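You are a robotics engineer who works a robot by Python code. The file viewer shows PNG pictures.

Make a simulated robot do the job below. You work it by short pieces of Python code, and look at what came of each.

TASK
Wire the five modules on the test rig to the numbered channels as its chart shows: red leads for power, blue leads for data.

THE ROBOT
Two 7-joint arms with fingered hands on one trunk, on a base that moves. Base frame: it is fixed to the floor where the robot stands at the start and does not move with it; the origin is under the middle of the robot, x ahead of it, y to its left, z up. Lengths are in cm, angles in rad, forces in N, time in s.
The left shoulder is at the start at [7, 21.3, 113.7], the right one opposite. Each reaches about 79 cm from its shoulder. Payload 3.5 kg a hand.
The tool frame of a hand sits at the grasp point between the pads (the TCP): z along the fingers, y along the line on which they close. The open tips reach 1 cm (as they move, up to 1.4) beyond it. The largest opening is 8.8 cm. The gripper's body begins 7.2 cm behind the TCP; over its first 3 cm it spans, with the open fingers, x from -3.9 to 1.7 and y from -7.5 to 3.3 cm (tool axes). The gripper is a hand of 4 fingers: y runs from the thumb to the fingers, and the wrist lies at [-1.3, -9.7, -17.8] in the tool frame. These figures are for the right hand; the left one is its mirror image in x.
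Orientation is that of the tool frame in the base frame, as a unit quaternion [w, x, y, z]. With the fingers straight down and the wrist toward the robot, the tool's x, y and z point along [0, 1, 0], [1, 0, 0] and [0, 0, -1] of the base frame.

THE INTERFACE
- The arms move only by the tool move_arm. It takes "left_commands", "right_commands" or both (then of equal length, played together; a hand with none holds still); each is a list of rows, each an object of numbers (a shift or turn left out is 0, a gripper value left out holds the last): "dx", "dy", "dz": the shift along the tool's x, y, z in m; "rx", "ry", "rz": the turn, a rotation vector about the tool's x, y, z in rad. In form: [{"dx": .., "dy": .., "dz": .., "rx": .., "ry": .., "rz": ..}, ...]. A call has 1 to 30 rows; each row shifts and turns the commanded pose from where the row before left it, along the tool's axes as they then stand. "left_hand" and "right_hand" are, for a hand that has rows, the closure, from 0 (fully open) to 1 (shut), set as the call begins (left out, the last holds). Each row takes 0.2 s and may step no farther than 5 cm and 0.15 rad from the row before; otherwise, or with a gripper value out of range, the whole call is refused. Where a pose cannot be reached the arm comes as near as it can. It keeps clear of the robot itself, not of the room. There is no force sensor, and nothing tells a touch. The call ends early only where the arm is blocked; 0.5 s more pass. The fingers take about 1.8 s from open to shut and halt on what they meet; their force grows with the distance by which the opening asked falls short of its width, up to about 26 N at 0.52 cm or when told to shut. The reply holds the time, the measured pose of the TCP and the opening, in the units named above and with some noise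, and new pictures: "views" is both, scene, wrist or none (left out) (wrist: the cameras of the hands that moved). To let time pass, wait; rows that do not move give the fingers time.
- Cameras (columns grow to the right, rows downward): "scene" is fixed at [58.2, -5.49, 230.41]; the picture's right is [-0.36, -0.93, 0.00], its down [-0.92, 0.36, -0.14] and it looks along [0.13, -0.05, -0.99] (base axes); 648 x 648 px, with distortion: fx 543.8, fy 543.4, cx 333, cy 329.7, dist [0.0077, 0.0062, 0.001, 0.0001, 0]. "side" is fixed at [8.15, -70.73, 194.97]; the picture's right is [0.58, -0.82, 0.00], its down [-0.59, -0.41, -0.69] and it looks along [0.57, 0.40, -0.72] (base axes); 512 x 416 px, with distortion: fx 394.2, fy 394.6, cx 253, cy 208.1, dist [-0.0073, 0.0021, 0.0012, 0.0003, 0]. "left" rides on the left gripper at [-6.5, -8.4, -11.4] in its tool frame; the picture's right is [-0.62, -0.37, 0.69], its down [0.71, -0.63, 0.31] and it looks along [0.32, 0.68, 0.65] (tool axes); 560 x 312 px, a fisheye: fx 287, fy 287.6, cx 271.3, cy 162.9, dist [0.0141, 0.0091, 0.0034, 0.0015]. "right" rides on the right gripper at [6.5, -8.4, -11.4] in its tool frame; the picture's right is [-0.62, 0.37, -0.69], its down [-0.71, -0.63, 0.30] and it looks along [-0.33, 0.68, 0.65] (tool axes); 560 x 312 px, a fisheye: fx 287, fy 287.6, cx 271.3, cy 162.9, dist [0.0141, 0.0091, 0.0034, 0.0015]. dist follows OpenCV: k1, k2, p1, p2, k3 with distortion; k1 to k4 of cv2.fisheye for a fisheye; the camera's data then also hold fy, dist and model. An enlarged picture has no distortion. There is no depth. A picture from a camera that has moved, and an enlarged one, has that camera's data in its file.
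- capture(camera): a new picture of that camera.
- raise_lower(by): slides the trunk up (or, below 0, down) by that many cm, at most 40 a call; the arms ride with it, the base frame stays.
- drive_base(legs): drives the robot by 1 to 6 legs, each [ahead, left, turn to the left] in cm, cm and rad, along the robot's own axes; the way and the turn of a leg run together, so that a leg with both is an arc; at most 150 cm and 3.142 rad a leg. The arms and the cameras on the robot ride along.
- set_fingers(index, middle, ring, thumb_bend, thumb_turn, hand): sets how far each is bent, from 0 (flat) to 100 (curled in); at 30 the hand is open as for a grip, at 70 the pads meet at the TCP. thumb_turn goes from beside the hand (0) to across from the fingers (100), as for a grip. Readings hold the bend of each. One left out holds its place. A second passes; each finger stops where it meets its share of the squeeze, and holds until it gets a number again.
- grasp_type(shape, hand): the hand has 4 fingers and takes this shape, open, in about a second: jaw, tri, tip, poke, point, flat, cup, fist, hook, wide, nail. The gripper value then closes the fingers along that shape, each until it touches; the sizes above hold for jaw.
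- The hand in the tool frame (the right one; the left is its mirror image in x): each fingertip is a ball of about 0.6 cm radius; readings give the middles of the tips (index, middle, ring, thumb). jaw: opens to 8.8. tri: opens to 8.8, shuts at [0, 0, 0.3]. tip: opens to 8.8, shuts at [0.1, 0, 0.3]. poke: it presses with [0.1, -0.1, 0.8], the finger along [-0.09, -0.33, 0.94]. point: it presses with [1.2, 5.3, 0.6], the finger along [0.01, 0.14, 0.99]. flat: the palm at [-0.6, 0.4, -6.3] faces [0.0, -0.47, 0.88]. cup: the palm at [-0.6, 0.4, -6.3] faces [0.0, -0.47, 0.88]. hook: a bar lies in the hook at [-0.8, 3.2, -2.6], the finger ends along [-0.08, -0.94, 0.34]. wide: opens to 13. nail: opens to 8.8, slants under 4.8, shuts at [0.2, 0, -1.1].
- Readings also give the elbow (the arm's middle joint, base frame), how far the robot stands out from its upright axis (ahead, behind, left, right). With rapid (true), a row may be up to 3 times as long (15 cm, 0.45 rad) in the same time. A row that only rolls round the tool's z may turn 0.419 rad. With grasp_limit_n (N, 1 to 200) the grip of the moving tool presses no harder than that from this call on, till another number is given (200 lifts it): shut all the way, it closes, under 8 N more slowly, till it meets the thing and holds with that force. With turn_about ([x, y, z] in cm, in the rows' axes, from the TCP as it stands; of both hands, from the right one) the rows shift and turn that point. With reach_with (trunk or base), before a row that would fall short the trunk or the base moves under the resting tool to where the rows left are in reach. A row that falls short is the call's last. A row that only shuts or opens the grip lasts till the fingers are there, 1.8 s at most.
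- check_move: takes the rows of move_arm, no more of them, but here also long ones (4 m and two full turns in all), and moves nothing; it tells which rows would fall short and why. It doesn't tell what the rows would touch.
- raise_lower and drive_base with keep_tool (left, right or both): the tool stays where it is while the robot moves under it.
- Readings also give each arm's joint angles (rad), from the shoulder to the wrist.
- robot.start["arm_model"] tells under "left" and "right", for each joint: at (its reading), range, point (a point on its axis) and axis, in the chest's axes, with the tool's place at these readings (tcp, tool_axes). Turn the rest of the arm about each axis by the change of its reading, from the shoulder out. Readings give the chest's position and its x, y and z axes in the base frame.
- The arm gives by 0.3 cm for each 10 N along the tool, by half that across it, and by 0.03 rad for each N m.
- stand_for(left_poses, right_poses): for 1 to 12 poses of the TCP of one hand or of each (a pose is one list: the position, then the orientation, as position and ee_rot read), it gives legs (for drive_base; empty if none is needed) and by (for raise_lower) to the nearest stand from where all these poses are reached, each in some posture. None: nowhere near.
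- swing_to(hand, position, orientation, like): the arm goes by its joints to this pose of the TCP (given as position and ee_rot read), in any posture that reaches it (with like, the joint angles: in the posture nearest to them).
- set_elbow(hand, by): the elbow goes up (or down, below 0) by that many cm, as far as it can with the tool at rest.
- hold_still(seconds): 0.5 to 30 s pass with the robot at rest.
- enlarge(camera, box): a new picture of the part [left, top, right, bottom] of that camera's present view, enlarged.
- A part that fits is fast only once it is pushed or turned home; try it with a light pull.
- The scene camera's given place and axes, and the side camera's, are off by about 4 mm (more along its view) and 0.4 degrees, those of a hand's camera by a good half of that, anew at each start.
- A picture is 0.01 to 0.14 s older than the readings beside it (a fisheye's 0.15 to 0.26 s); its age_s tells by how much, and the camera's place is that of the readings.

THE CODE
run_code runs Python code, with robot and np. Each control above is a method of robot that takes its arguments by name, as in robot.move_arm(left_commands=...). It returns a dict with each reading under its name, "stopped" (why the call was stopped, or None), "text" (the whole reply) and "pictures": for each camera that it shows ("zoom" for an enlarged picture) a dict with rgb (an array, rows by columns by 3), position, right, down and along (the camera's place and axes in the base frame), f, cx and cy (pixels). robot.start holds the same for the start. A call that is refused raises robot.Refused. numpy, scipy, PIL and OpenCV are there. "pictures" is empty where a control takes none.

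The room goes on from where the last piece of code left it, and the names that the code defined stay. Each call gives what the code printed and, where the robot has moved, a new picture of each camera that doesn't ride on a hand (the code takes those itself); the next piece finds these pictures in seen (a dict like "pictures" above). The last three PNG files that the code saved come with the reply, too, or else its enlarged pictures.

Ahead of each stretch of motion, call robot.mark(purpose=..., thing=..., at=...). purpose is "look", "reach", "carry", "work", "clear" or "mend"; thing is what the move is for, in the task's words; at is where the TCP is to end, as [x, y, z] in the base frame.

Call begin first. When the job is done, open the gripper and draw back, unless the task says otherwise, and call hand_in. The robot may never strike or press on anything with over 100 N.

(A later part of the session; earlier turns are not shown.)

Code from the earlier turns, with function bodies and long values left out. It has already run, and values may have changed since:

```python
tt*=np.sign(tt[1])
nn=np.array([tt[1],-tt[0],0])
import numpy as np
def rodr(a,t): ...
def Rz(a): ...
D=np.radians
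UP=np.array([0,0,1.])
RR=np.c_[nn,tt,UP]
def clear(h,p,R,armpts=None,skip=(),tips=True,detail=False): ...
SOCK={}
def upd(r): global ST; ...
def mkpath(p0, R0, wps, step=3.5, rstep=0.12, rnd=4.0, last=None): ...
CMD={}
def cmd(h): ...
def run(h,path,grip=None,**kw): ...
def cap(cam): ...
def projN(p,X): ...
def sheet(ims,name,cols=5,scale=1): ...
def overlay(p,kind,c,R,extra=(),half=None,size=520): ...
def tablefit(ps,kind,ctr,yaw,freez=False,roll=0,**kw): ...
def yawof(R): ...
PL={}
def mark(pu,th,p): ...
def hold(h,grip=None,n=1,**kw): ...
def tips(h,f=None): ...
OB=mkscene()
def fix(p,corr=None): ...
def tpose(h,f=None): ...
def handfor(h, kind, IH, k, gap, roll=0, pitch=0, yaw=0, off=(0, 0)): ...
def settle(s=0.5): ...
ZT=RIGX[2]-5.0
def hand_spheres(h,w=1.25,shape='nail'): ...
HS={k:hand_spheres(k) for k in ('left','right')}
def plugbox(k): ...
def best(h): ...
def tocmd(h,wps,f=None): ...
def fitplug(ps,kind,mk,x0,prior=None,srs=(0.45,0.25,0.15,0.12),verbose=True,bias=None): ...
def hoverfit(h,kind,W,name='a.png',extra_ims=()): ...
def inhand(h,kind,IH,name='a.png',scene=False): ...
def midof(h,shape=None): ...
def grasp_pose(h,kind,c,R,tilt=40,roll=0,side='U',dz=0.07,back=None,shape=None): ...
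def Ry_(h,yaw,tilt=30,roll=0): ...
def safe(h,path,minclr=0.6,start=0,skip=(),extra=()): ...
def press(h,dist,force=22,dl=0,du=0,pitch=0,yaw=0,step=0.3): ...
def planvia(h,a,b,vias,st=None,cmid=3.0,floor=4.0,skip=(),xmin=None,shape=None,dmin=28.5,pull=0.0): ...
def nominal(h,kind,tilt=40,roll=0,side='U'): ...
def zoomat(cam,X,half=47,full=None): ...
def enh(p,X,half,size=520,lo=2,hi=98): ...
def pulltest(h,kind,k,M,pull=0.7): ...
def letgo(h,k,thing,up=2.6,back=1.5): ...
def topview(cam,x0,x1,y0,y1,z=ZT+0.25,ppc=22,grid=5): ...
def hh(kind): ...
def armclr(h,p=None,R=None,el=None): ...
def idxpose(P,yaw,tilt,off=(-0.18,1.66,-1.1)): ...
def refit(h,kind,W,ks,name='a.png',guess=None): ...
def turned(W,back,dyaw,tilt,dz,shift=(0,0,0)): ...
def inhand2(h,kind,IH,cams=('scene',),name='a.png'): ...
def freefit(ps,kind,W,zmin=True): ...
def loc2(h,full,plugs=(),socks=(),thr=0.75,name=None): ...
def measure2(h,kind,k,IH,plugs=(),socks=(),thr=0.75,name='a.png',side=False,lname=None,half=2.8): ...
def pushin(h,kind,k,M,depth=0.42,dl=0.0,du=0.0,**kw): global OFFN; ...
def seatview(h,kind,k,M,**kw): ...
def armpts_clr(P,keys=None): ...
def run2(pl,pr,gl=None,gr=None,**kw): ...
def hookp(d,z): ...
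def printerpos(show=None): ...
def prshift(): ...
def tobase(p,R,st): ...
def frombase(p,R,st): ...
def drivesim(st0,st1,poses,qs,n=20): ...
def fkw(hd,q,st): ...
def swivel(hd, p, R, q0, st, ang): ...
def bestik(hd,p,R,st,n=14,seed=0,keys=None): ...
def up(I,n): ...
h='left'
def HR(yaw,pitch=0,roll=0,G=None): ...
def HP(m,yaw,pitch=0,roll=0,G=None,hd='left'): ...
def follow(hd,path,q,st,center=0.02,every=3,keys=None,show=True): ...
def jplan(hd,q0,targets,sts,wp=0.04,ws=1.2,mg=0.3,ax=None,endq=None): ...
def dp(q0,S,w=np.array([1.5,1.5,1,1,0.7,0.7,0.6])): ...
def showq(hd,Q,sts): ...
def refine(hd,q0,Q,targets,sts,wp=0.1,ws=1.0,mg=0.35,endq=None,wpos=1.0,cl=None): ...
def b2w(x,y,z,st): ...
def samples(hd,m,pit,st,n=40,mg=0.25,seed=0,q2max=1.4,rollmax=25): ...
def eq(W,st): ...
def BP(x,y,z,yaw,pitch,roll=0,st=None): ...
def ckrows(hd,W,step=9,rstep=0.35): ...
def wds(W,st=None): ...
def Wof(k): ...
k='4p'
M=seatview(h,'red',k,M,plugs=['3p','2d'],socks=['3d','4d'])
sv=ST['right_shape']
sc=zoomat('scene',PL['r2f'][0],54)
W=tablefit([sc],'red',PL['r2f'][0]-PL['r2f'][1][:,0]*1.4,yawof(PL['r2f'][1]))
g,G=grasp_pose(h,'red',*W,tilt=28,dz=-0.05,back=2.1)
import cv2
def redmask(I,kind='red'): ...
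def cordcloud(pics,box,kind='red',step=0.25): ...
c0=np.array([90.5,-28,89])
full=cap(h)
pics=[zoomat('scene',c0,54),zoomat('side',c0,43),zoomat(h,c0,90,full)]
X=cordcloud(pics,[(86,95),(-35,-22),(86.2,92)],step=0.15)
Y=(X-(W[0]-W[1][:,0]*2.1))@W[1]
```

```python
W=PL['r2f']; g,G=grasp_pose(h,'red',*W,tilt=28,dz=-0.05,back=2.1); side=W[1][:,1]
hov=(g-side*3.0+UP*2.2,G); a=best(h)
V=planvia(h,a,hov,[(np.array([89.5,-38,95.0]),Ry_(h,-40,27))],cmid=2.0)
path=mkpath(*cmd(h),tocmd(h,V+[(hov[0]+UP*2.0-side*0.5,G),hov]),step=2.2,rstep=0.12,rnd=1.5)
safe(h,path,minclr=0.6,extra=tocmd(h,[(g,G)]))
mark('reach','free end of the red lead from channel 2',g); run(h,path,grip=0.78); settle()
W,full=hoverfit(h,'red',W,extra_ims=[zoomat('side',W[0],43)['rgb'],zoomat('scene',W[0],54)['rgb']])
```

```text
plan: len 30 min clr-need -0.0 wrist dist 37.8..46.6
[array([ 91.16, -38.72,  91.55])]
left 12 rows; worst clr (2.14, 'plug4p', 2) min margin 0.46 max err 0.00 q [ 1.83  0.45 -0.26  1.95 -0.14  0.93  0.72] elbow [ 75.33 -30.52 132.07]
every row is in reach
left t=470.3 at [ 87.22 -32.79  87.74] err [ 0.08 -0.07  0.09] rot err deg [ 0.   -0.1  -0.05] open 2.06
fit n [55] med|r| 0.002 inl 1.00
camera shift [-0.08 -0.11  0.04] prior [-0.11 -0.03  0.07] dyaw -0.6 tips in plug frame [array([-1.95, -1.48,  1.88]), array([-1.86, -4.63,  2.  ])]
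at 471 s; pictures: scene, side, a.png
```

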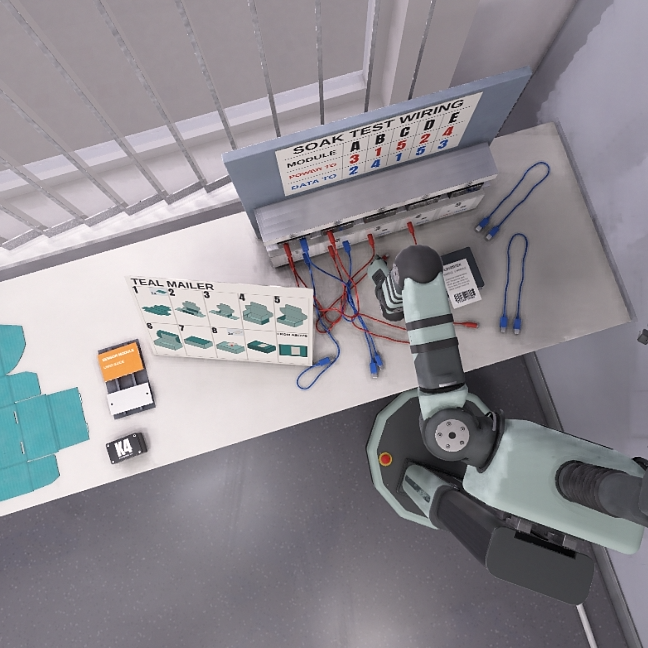

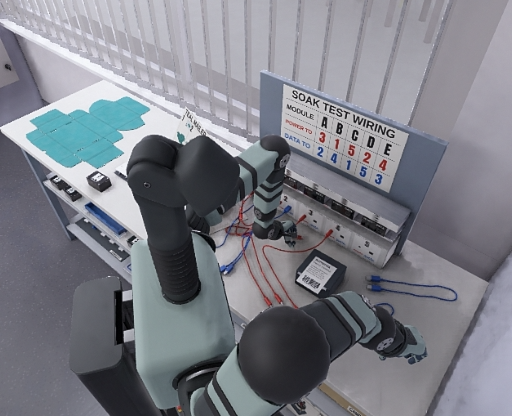

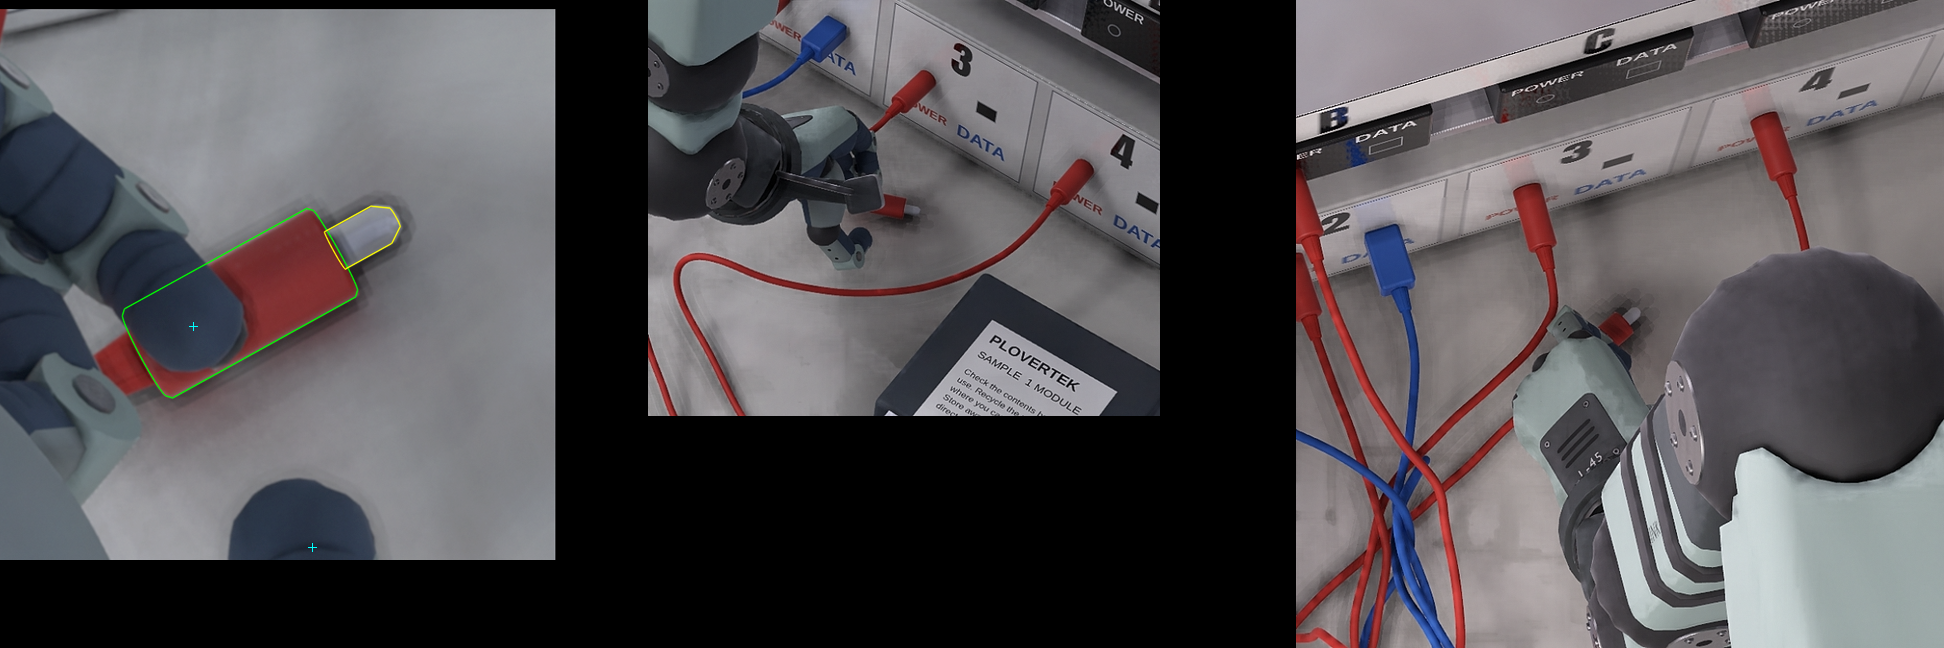

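```python
g,G=grasp_pose(h,'red',*W,tilt=28,dz=-0.05,back=2.1); m=g+G@midof(h); Q=Rz(D(-1.5)); g=m+Q@(g-m); G=Q@G
wps=tocmd(h,[(g+UP*1.85-side*0.8,G),(g+UP*1.35,G),(g,G)],full); path=mkpath(*cmd(h),wps[:2],step=0.9,rnd=0.5)+mkpath(*wps[1],wps[2:],step=0.7)
run(h,path); settle()
W2,full=hoverfit(h,'red',W,extra_ims=[zoomat('side',W[0],43)['rgb'],zoomat('scene',W[0],54)['rgb']])
```

```text
left t=472.6 at [ 89.5  -31.73  85.88] err [-0.33 -0.17  0.22] rot err deg [ 0.11 -0.64  0.32] open 2.03
fit n [73] med|r| 0.003 inl 1.00
camera shift [ 0.12 -0.02  0.05] prior [-0.07  0.03  0.04] dyaw 0.9 tips in plug frame [array([-1.95,  1.28,  0.07]), array([-2.09, -1.99,  0.19])]
at 473 s; pictures: scene, side, a.png
```

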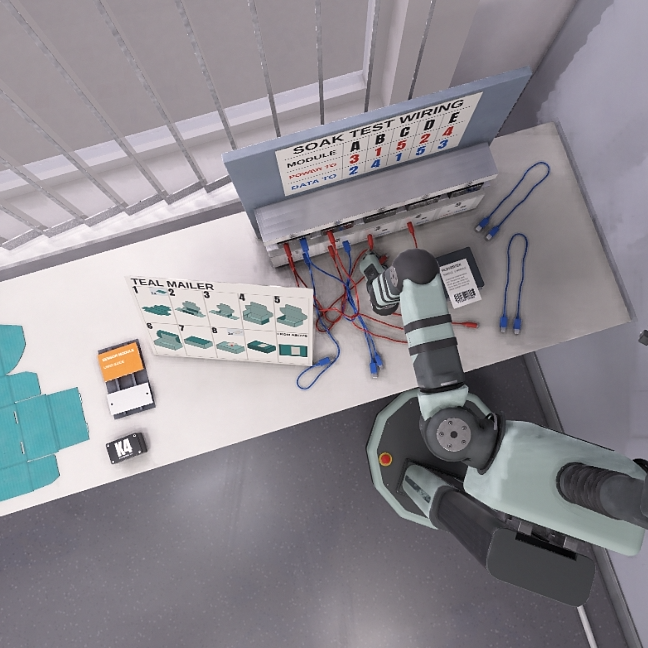

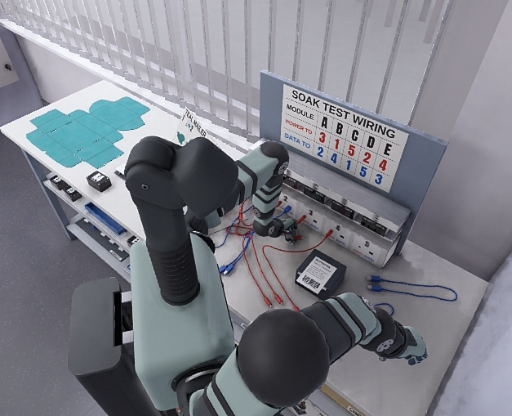

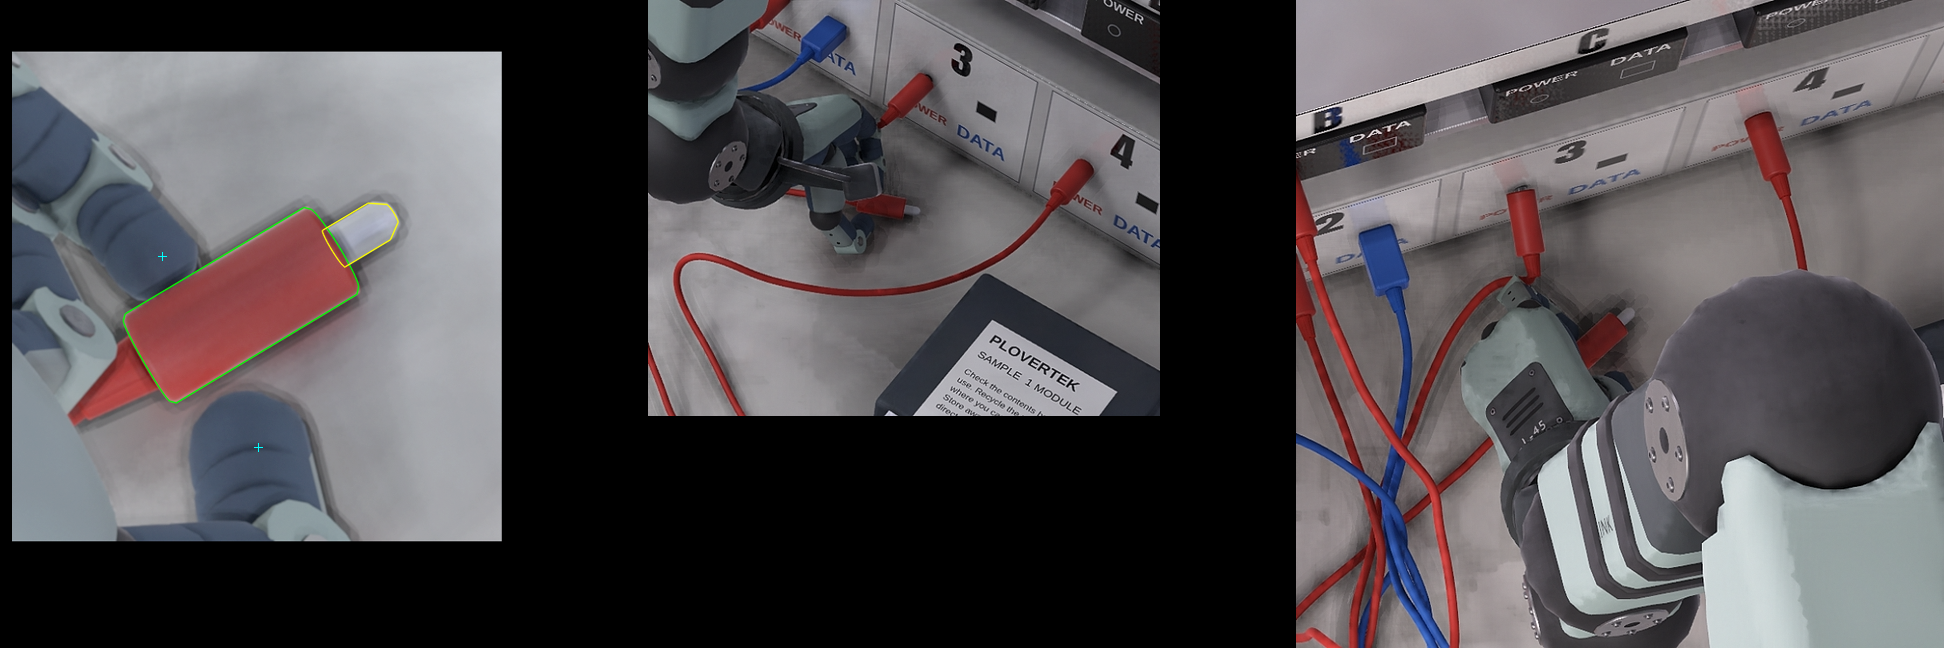

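```python
b0=enh(zoomat('scene',SOCK['3p'],54),SOCK['3p']-nn*1.5,3,450)[0]
hold(h,1.0,grasp_limit_n=5); p0,R0=cmd(h); side=W[1][:,1]
mark('carry','red lead from channel 2 to module D',p0+UP*2.6-side*3)
run(h,[(p0-side*a+UP*b,R0) for a,b in((0,0),(0.4,0.25),(1.2,0.8),(2.2,1.6),(3.0,2.6))],grip=1.0,grasp_limit_n=15); settle()
IH,I=inhand(h,'red',nominal(h,'red',28),name=None)
b1=enh(zoomat('scene',SOCK['3p'],54),SOCK['3p']-nn*1.5,3,450)[0]; b2=enh(zoomat('side',SOCK['3p'],43),SOCK['3p']-nn*1.5,3,450)[0]
sheet([I,b0,b1,b2],'a.png',4)
```

```text
open 0.78 tips [-0.26, 0.68, -0.99] [-0.24, -1.32, -1.21] None
left t=475.7 at [ 87.24 -32.33  88.36] err [0.23 0.27 0.1 ] rot err deg [ 0.1  -0.09  0.19] open 0.48
fit n [60] med|r| 0.003 inl 0.95
in hand: pinch at [-2.15  0.09  0.23] tilt 28.4 yaw 0.6 roll 0.0 bias -0.010
at 476 s; pictures: scene, side, a.png
```

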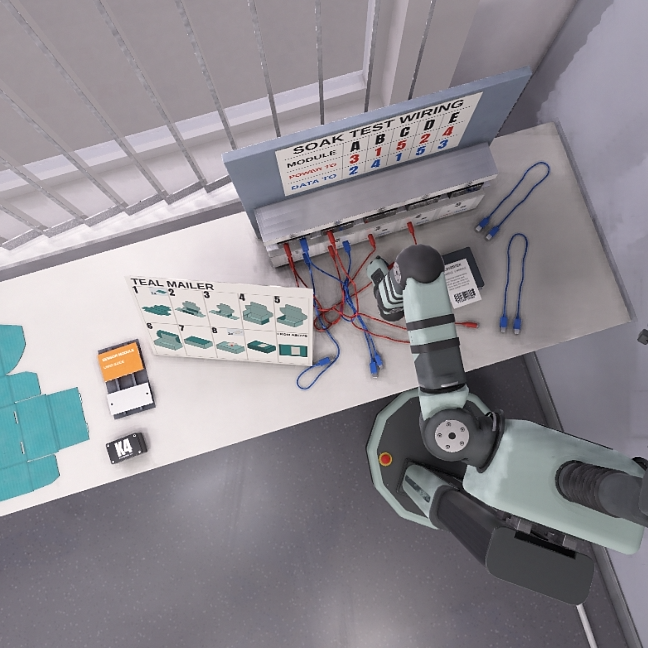

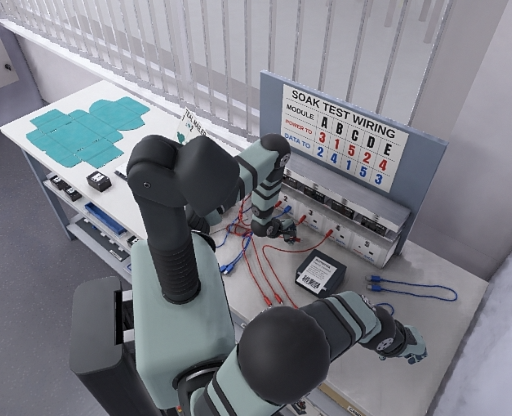

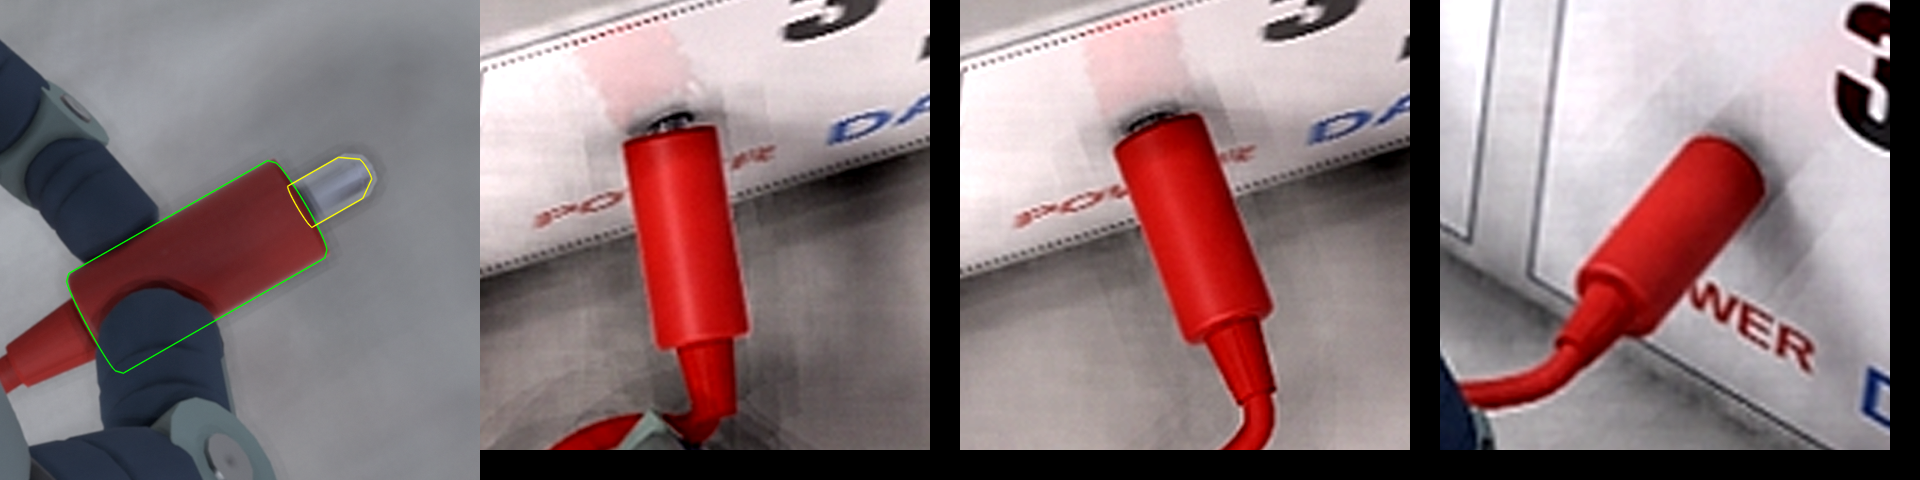

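```python
pb,Rb=best(h); c=pb+Rb@IH[0]; Rp=Rb@IH[1]; zc=(c-Rp[:,0]*1.4)[2]; print(c,zc-ZT)
p0,R0=cmd(h); dz=zc-(ZT+0.66); mark('mend','red lead from channel 2, set down',p0-UP*dz)
run(h,[(p0-UP*dz*t,R0) for t in(0.35,0.7,0.9,1.0)]); hold(h,0.78,grasp_limit_n=5)
# fit the loosened plug
def freeW(ps,kind,W):
    def mk(x):
        R=Rz(x[3])@rodr(W[1][:,1],x[4])@W[1]; return W[0]+x[:3],R
    x=fitplug(ps,kind,mk,np.zeros(6),lambda x:np.r_[x[:3]/np.array([0.4,0.12,0.12]),x[3:5]/0.15,x[5]/0.015],bias=5); return mk(x)
ps=[zoomat('scene',SOCK['3p'],54),zoomat('side',SOCK['3p'],43)]
W3=freeW(ps,'red',(SOCK['3p']-nn*0.2,RR)); print(RR.T@(W3[0]-SOCK['3p']),RR.T@W3[1][:,0])
sheet([overlay(p,'red',*W3,size=450,half=3) for p in ps]+[zoomat(h,c,62,cap(h))['rgb']],'a.png',3)
```

```text
[ 87.49 -34.25  89.22] 3.1009716337570126
left t=477.2 at [ 87.37 -32.58  85.97] err [0.36 0.02 0.15] rot err deg [-0.07  0.   -0.01] open 0.47
open 2.1 tips [-0.15, 1.63, -1.05] [-0.15, -1.75, -1.05] None
fit n [73, 67] med|r| 0.016 inl 0.99
[-0.16 -0.04 -0.03] [1.   0.05 0.06]
at 479 s; pictures: scene, side, a.png
```

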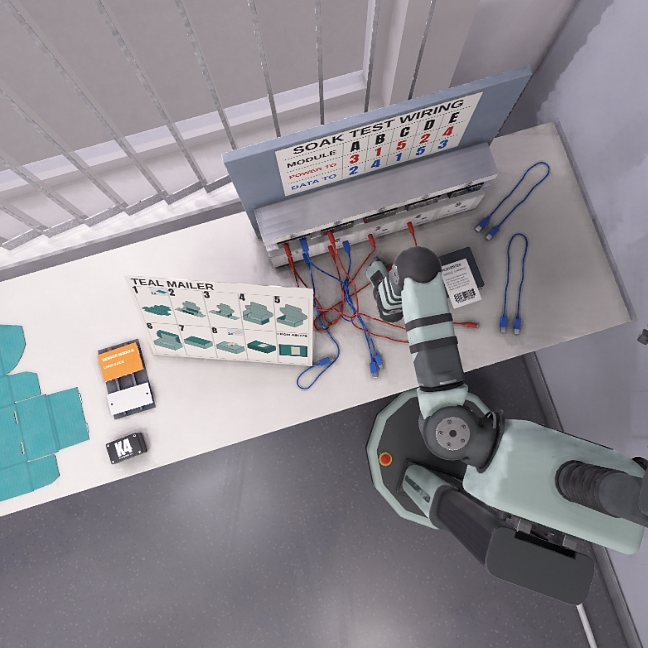

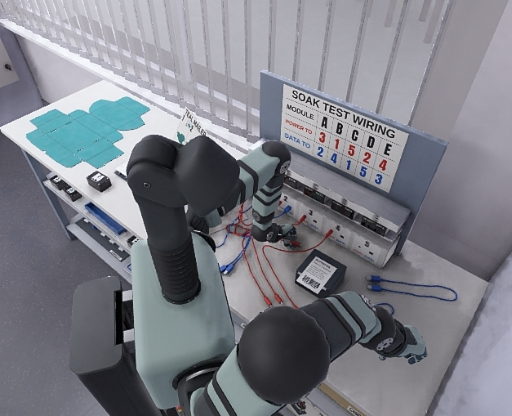

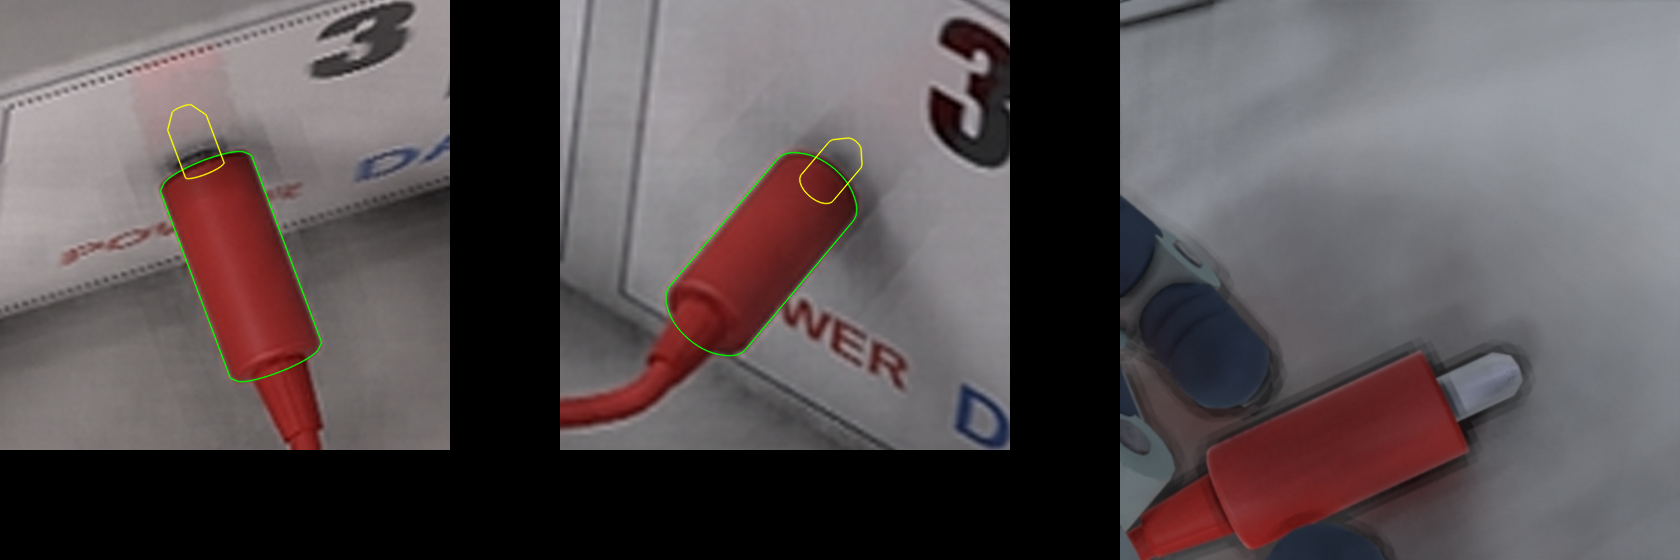

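```python
k='3p'; OB.pop('plug3p',None); W3=(SOCK[k]-nn*0.16,RR)
g,G=grasp_pose(h,'red',*W3,tilt=29.5,dz=-0.03,back=2.15); print(clear(h,g,G,detail=True),clear(h,g+nn*0.6,G,detail=True))
pb,Rb=best(h); Wp=[(pb+UP*1.8,Rb),(pb+UP*6.5-nn*1.5-tt*0.5,Ry_(h,-55,28)),(g+UP*4.5-nn*2.5,Ry_(h,-12,29.5)),(g+UP*2.2-nn*0.3,G)]
path=mkpath(*cmd(h),tocmd(h,Wp),step=1.8,rstep=0.12,rnd=1.2)
safe(h,path,minclr=0.1,extra=tocmd(h,[(g,G),(g+nn,G)]))
mark('mend','loosened red plug in channel 3',g); run(h,path); settle()
full=loc2(h,cap(h),['2d','2p'],['3d','4d'])
pz=zoomat(h,SOCK[k]-nn*1.3,62,full); pz['dx']=full['dx']; sc=zoomat('scene',SOCK[k],54)
W3=freeW([pz,sc],'red',W3); print(RR.T@(W3[0]-SOCK[k]),RR.T@W3[1][:,0]); print([W3[1].T@(t-W3[0]) for t in tips(h,full)])
sheet([overlay(p,'red',*W3,size=500,half=3.4) for p in (pz,sc)],'a.png',3)
```

```text
{'table': 4.3, 'rig': 1.8, 'rigtop': 1.3, 'mod2': 2.4, 'mod3': 0.8, 'plug2d': 2.1, 'plug4p': 6.0} {'table': 4.3, 'rig': 1.2, 'rigtop': 0.7, 'mod2': 2.1, 'mod3': 0.2, 'plug2d': 2.1, 'plug4p': 6.0}
left 13 rows; worst clr (1.43, 'table', 0) min margin 0.40 max err 0.00 q [ 1.81  0.23  0.04  1.5   0.89 -0.07  1.97] elbow [ 72.83 -37.22 132.02]
every row is in reach
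left t=481.8 at [ 94.61 -30.77  92.05] err [ 0.16 -0.1  -0.07] rot err deg [-0.09  0.03 -0.01] open 2.06
loc2 [('2d', 55, 0.017), ('2p', 59, 0.03), ('3d', array([ 0.  , -0.01]))] shift [ 0.15 -0.    0.01] rot [ 0.1   0.07 -0.07]
fit n [62, 46] med|r| 0.006 inl 0.98
[-0.18 -0.01 -0.02] [1.   0.07 0.05]
[array([-2.23,  1.65,  2.12]), array([-2.46, -1.72,  2.13])]
at 482 s; pictures: scene, side, a.png
```

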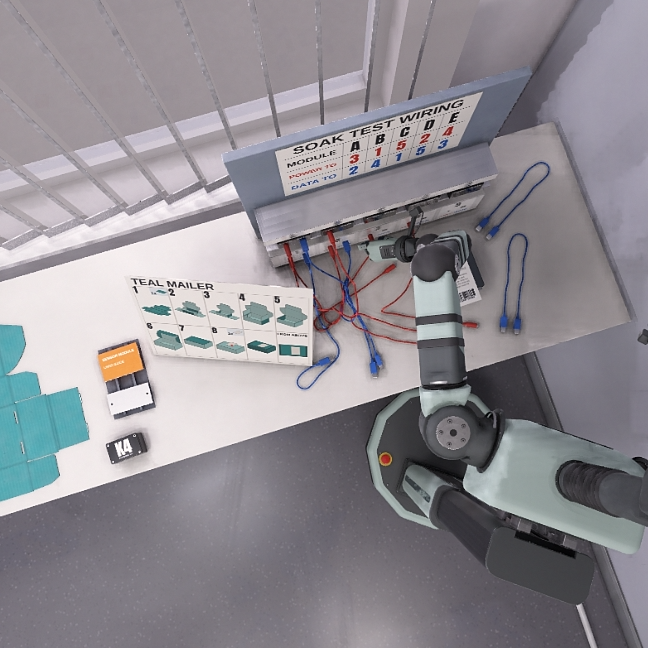

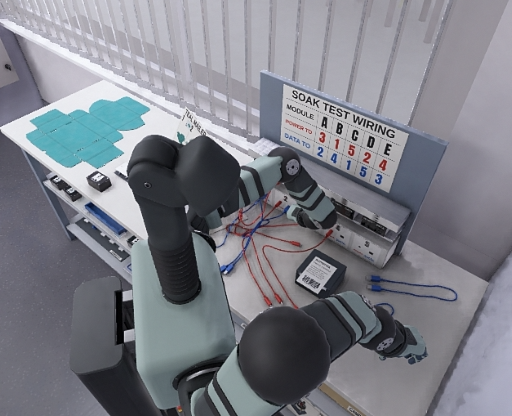

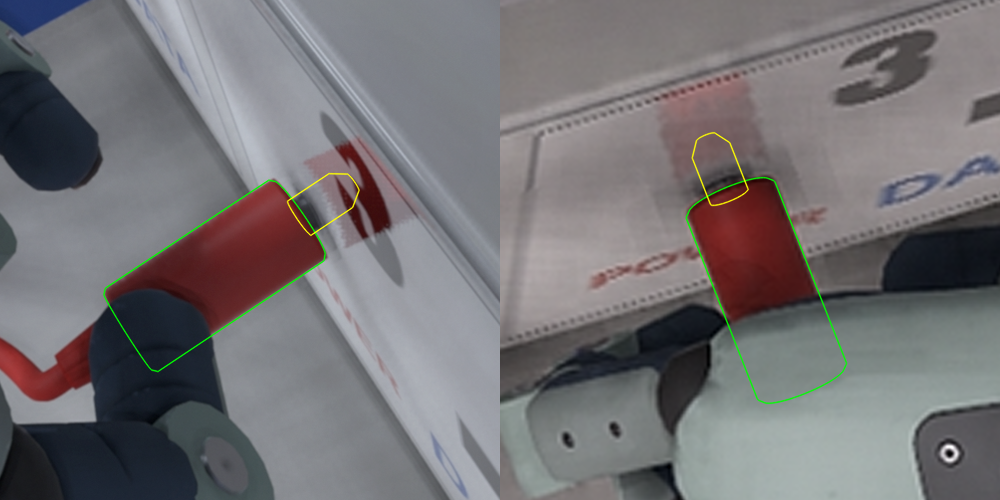

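```python
m=W3[0]-W3[1][:,0]*2.2+UP*0.0; G=Ry_(h,-4.55,30.5); g=m-G@midof(h)
run(h,mkpath(*cmd(h),tocmd(h,[(g,G)],full),step=0.7)); hold(h,1.0,grasp_limit_n=10)
M=measure2(h,'red',k,nominal(h,'red',28),plugs=['2d'],socks=['3d','4d'],name='b.png')
OFFN=RR.T@(CMD[h][0]-tpose(h,M['full'])[0]); print(OFFN)
```

```text
left t=483.6 at [ 94.88 -30.68  89.95] err [0.14 0.02 0.02] rot err deg [ 0.04 -0.03 -0.2 ] open 2.06
open 0.81 tips [-0.28, 0.89, -1.0] [-0.25, -1.23, -1.2] None
loc2 [('2d', 59, 0.017), ('3d', array([-0.,  0.]))] shift [-0.08  0.02 -0.03] rot [-0.03 -0.05  0.04]
wrist tip vs 3p : depth 0.73 left -0.02 up 0.08 | yaw 3.9 pitch 3.6 roll 0.0 | face gap 0.15
fit n [59, 46] med|r| 0.009 inl 0.97
in hand: pinch at [-2.18  0.03  0.07] tilt 27.7 yaw 4.6 roll 0.0 bias -0.007
both  tip vs 3p : depth 0.72 left 0.04 up -0.00 | yaw 4.7 pitch 2.7 roll -0.0 | face gap 0.16
[-0.27 -0.06 -0.06]
at 485 s; pictures: scene, side, b.png
```

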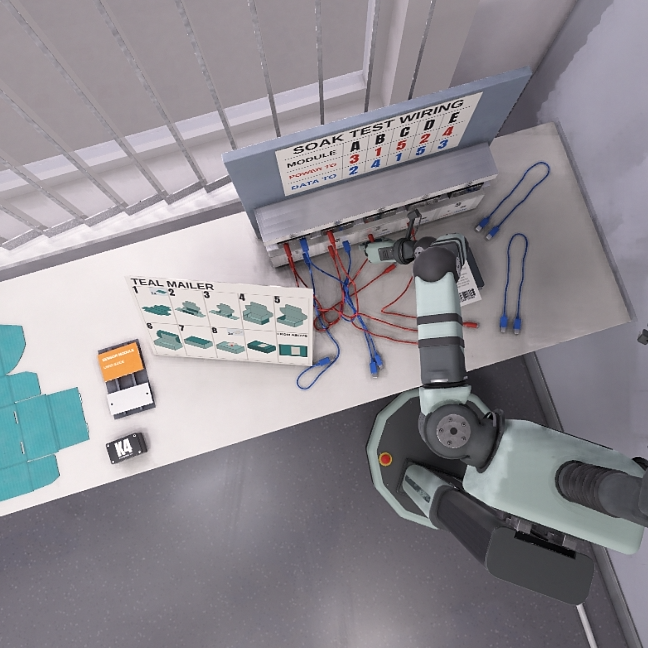

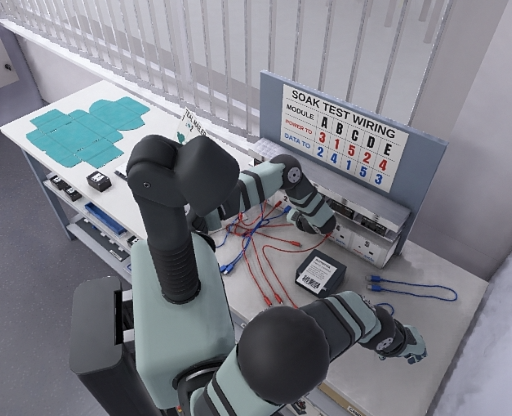

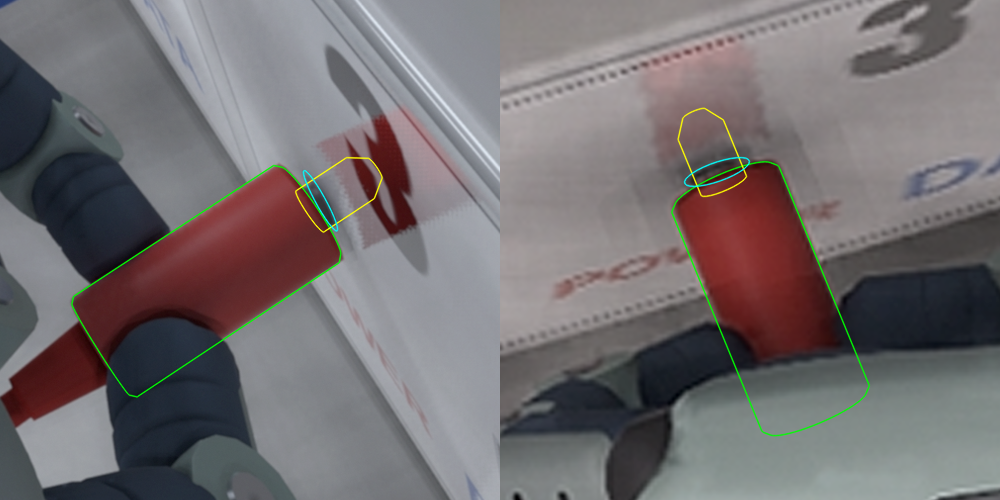

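```python
mark('mend','loosened red plug in channel 3',cmd(h)[0]+nn*0.2)
press(h,0.8,force=22,dl=0.06,du=0.16,pitch=1.0)
M=seatview(h,'red',k,M,plugs=['2d'],socks=['3d','4d'])
```

```text
left t=486.8 at [ 95.14 -30.52  90.02] err [-0.42  0.18 -0.07] rot err deg [ 0.17  0.27 -0.06] open 0.66
loc2 [('2d', 55, 0.014), ('3d', array([0., 0.]))] shift [ 0.02 -0.07 -0.01] rot [-0.02  0.04  0.01]
wrist tip vs 3p : depth 0.82 left 0.01 up 0.05 | yaw 1.6 pitch 3.8 roll -0.1 | face gap 0.06
fit n [58, 44] med|r| 0.009 inl 0.98
in hand: pinch at [-1.99  0.05  0.11] tilt 27.8 yaw 1.8 roll 0.0 bias -0.007
both  tip vs 3p : depth 0.81 left 0.03 up 0.02 | yaw 1.9 pitch 3.6 roll -0.1 | face gap 0.07
load [0.53 0.02 0.13]
{'table': 4.3, 'rig': 1.6, 'rigtop': 1.5, 'mod2': 2.5, 'mod3': 1.0, 'plug2d': 2.1}
at 487 s; pictures: scene, side, a.png
```

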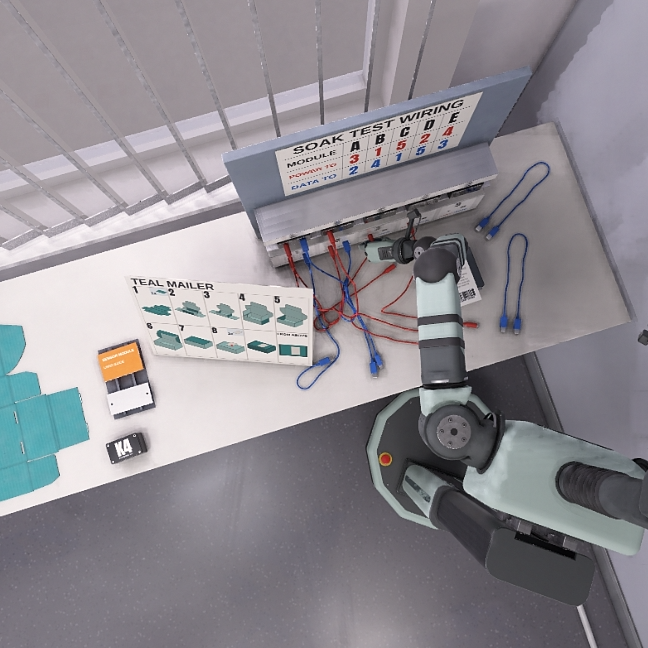

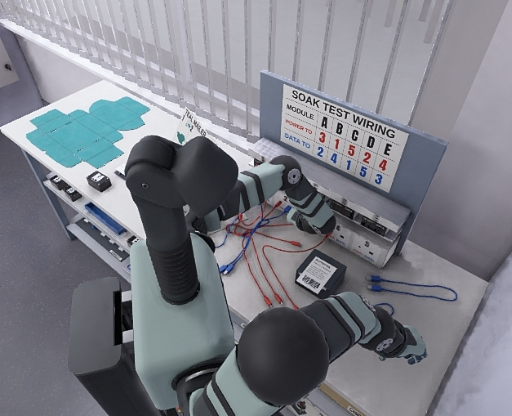

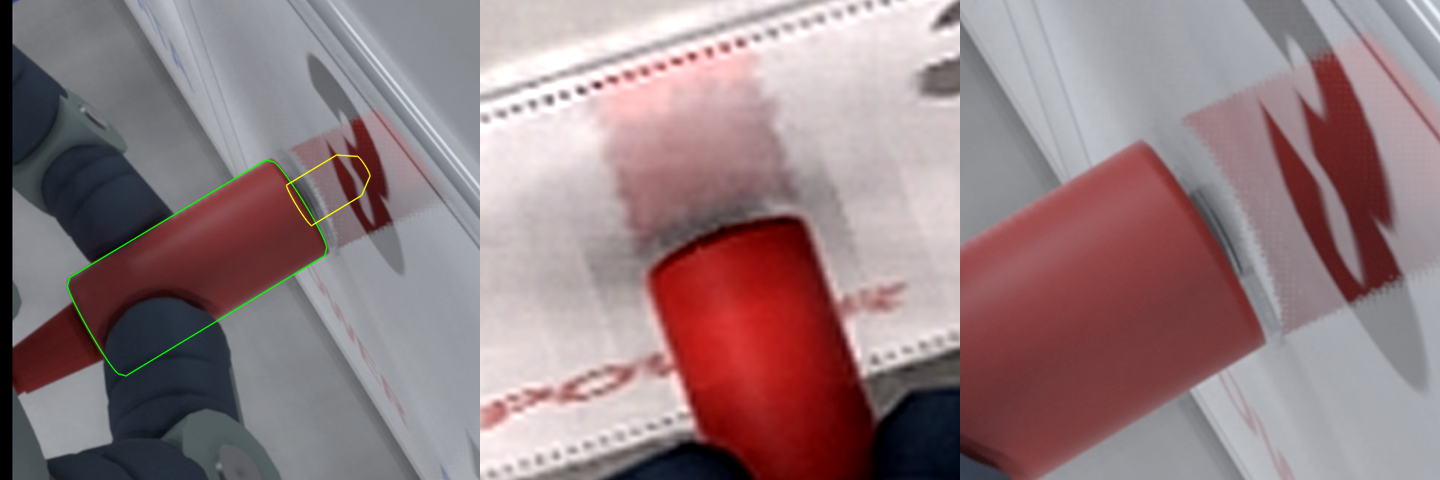

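```python
press(h,0.25,force=24,dl=0.03,du=0.18)
M=seatview(h,'red',k,M,plugs=['2d'],socks=['3d','4d'])
```

```text
left t=488.4 at [ 95.45 -30.51  90.12] err [-0.36  0.18 -0.15] rot err deg [-0.    0.13  0.13] open 0.6
loc2 [('2d', 53, 0.01), ('3d', array([0.01, 0.  ]))] shift [ 0.12 -0.07  0.04] rot [ 0.04  0.08 -0.04]
wrist tip vs 3p : depth 0.92 left -0.08 up 0.14 | yaw -2.2 pitch 3.9 roll 0.3 | face gap -0.04
fit n [58, 42] med|r| 0.005 inl 0.96
in hand: pinch at [-1.92  0.06  0.12] tilt 29.7 yaw -0.7 roll -0.0 bias -0.012
both  tip vs 3p : depth 0.91 left -0.01 up 0.05 | yaw -0.6 pitch 1.7 roll 0.3 | face gap -0.03
load [ 0.61 -0.03  0.18]
{'table': 4.5, 'rig': 1.4, 'rigtop': 1.3, 'mod2': 2.4, 'mod3': 0.8, 'plug2d': 2.1}
at 489 s; pictures: scene, side, a.png
```

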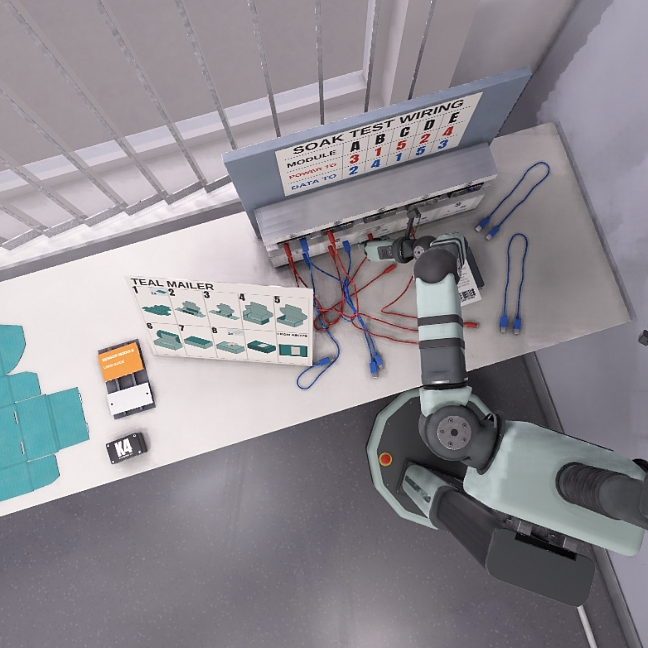

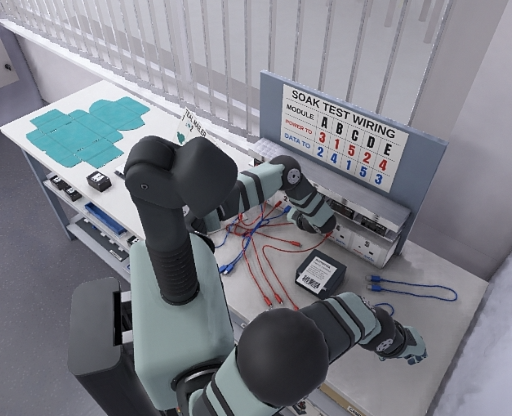

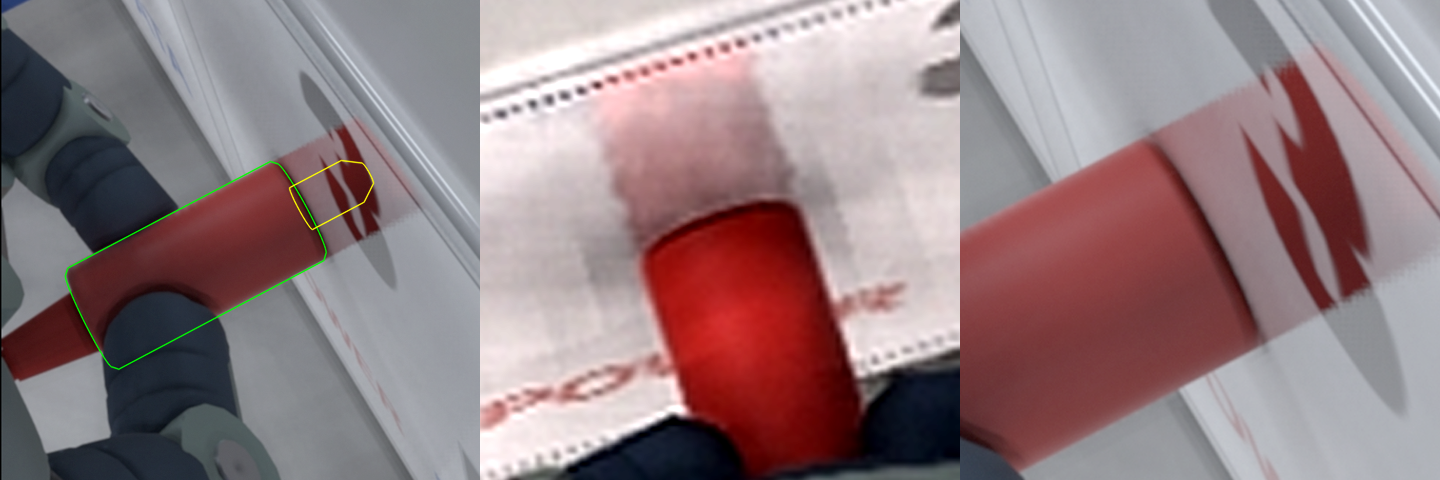

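```python
pulltest(h,'red',k,M,pull=0.7)
```

```text
left t=490.6 at [ 94.83 -30.49  90.14] err [ 0.32  0.08 -0.06] rot err deg [ 0.01 -0.34  0.02] open 0.71
hand moved [-0.71  0.05  0.01]
at 491 s; pictures: scene, side, a.png
```

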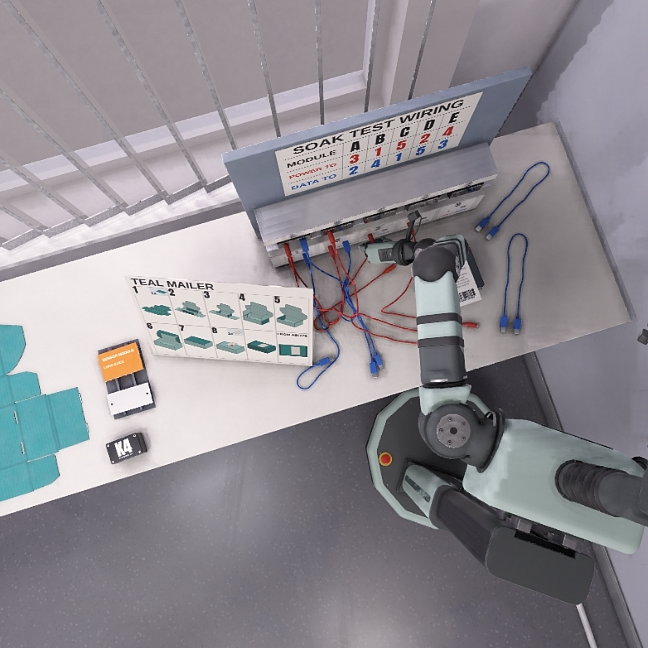

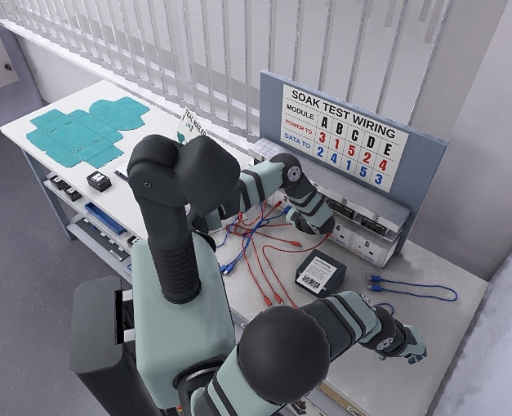

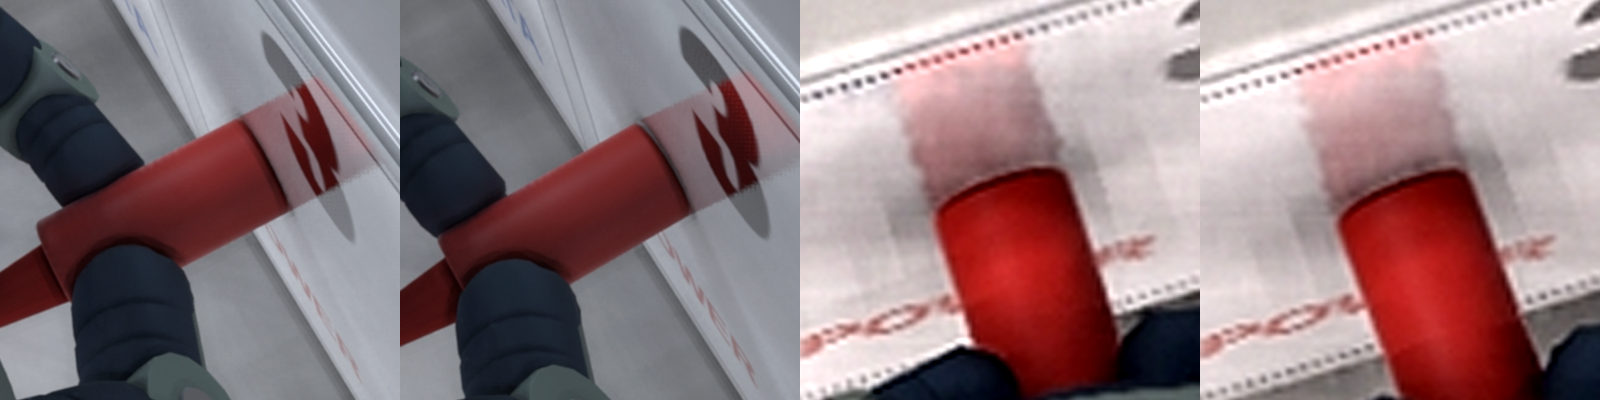

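```python
letgo(h,k,'red lead in channel 3',up=2.8,back=1.0)
sc=zoomat('scene',np.array([87.5,-33,86.8]),54); sd_=zoomat('side',np.array([87.5,-33,86.8]),43)
W=tablefit([sc,sd_],'red',np.array([87.3,-33,86.78]),D(-72)); PL['r2f']=W
X=cordcloud([zoomat('scene',c0,54),zoomat('side',c0,43)],[(85,95),(-33,-22),(88,92)],step=0.15); Y=(X-(W[0]-W[1][:,0]*2.1))@W[1]
for a in np.arange(-8,2.1,1.0):
    s=Y[(abs(Y[:,0]-a)<0.3)&(Y[:,1]>0.8)]
    if len(s): print(a,np.round(np.median(s,0),1),len(s))
sheet([overlay(sc,'red',*W,size=520,half=7),overlay(sd_,'red',*W,size=520,half=7)],'a.png',2)
```

```text
open 1.92 tips [-0.15, 1.62, -1.0] [-0.19, -1.63, -1.21] None
left t=493.5 at [ 93.66 -30.39  93.2 ] err [0.15 0.1  0.2 ] rot err deg [ 0.04 -0.23 -0.09] open 1.91
fit n [72, 62] med|r| 0.028 inl 0.81
red centre [ 87.19 -33.16  86.78] yaw -75.7 pitch 0.0
-8.0 [-8.1  3.7  2.1] 26
-7.0 [-7.   4.2  2.3] 20
-6.0 [-6.   4.5  2.6] 24
-5.0 [-5.   5.   2.6] 17
-4.0 [-4.   5.3  2.7] 17
-3.0 [-3.2  5.6  2.9] 10
at 494 s; pictures: scene, side, a.png
```

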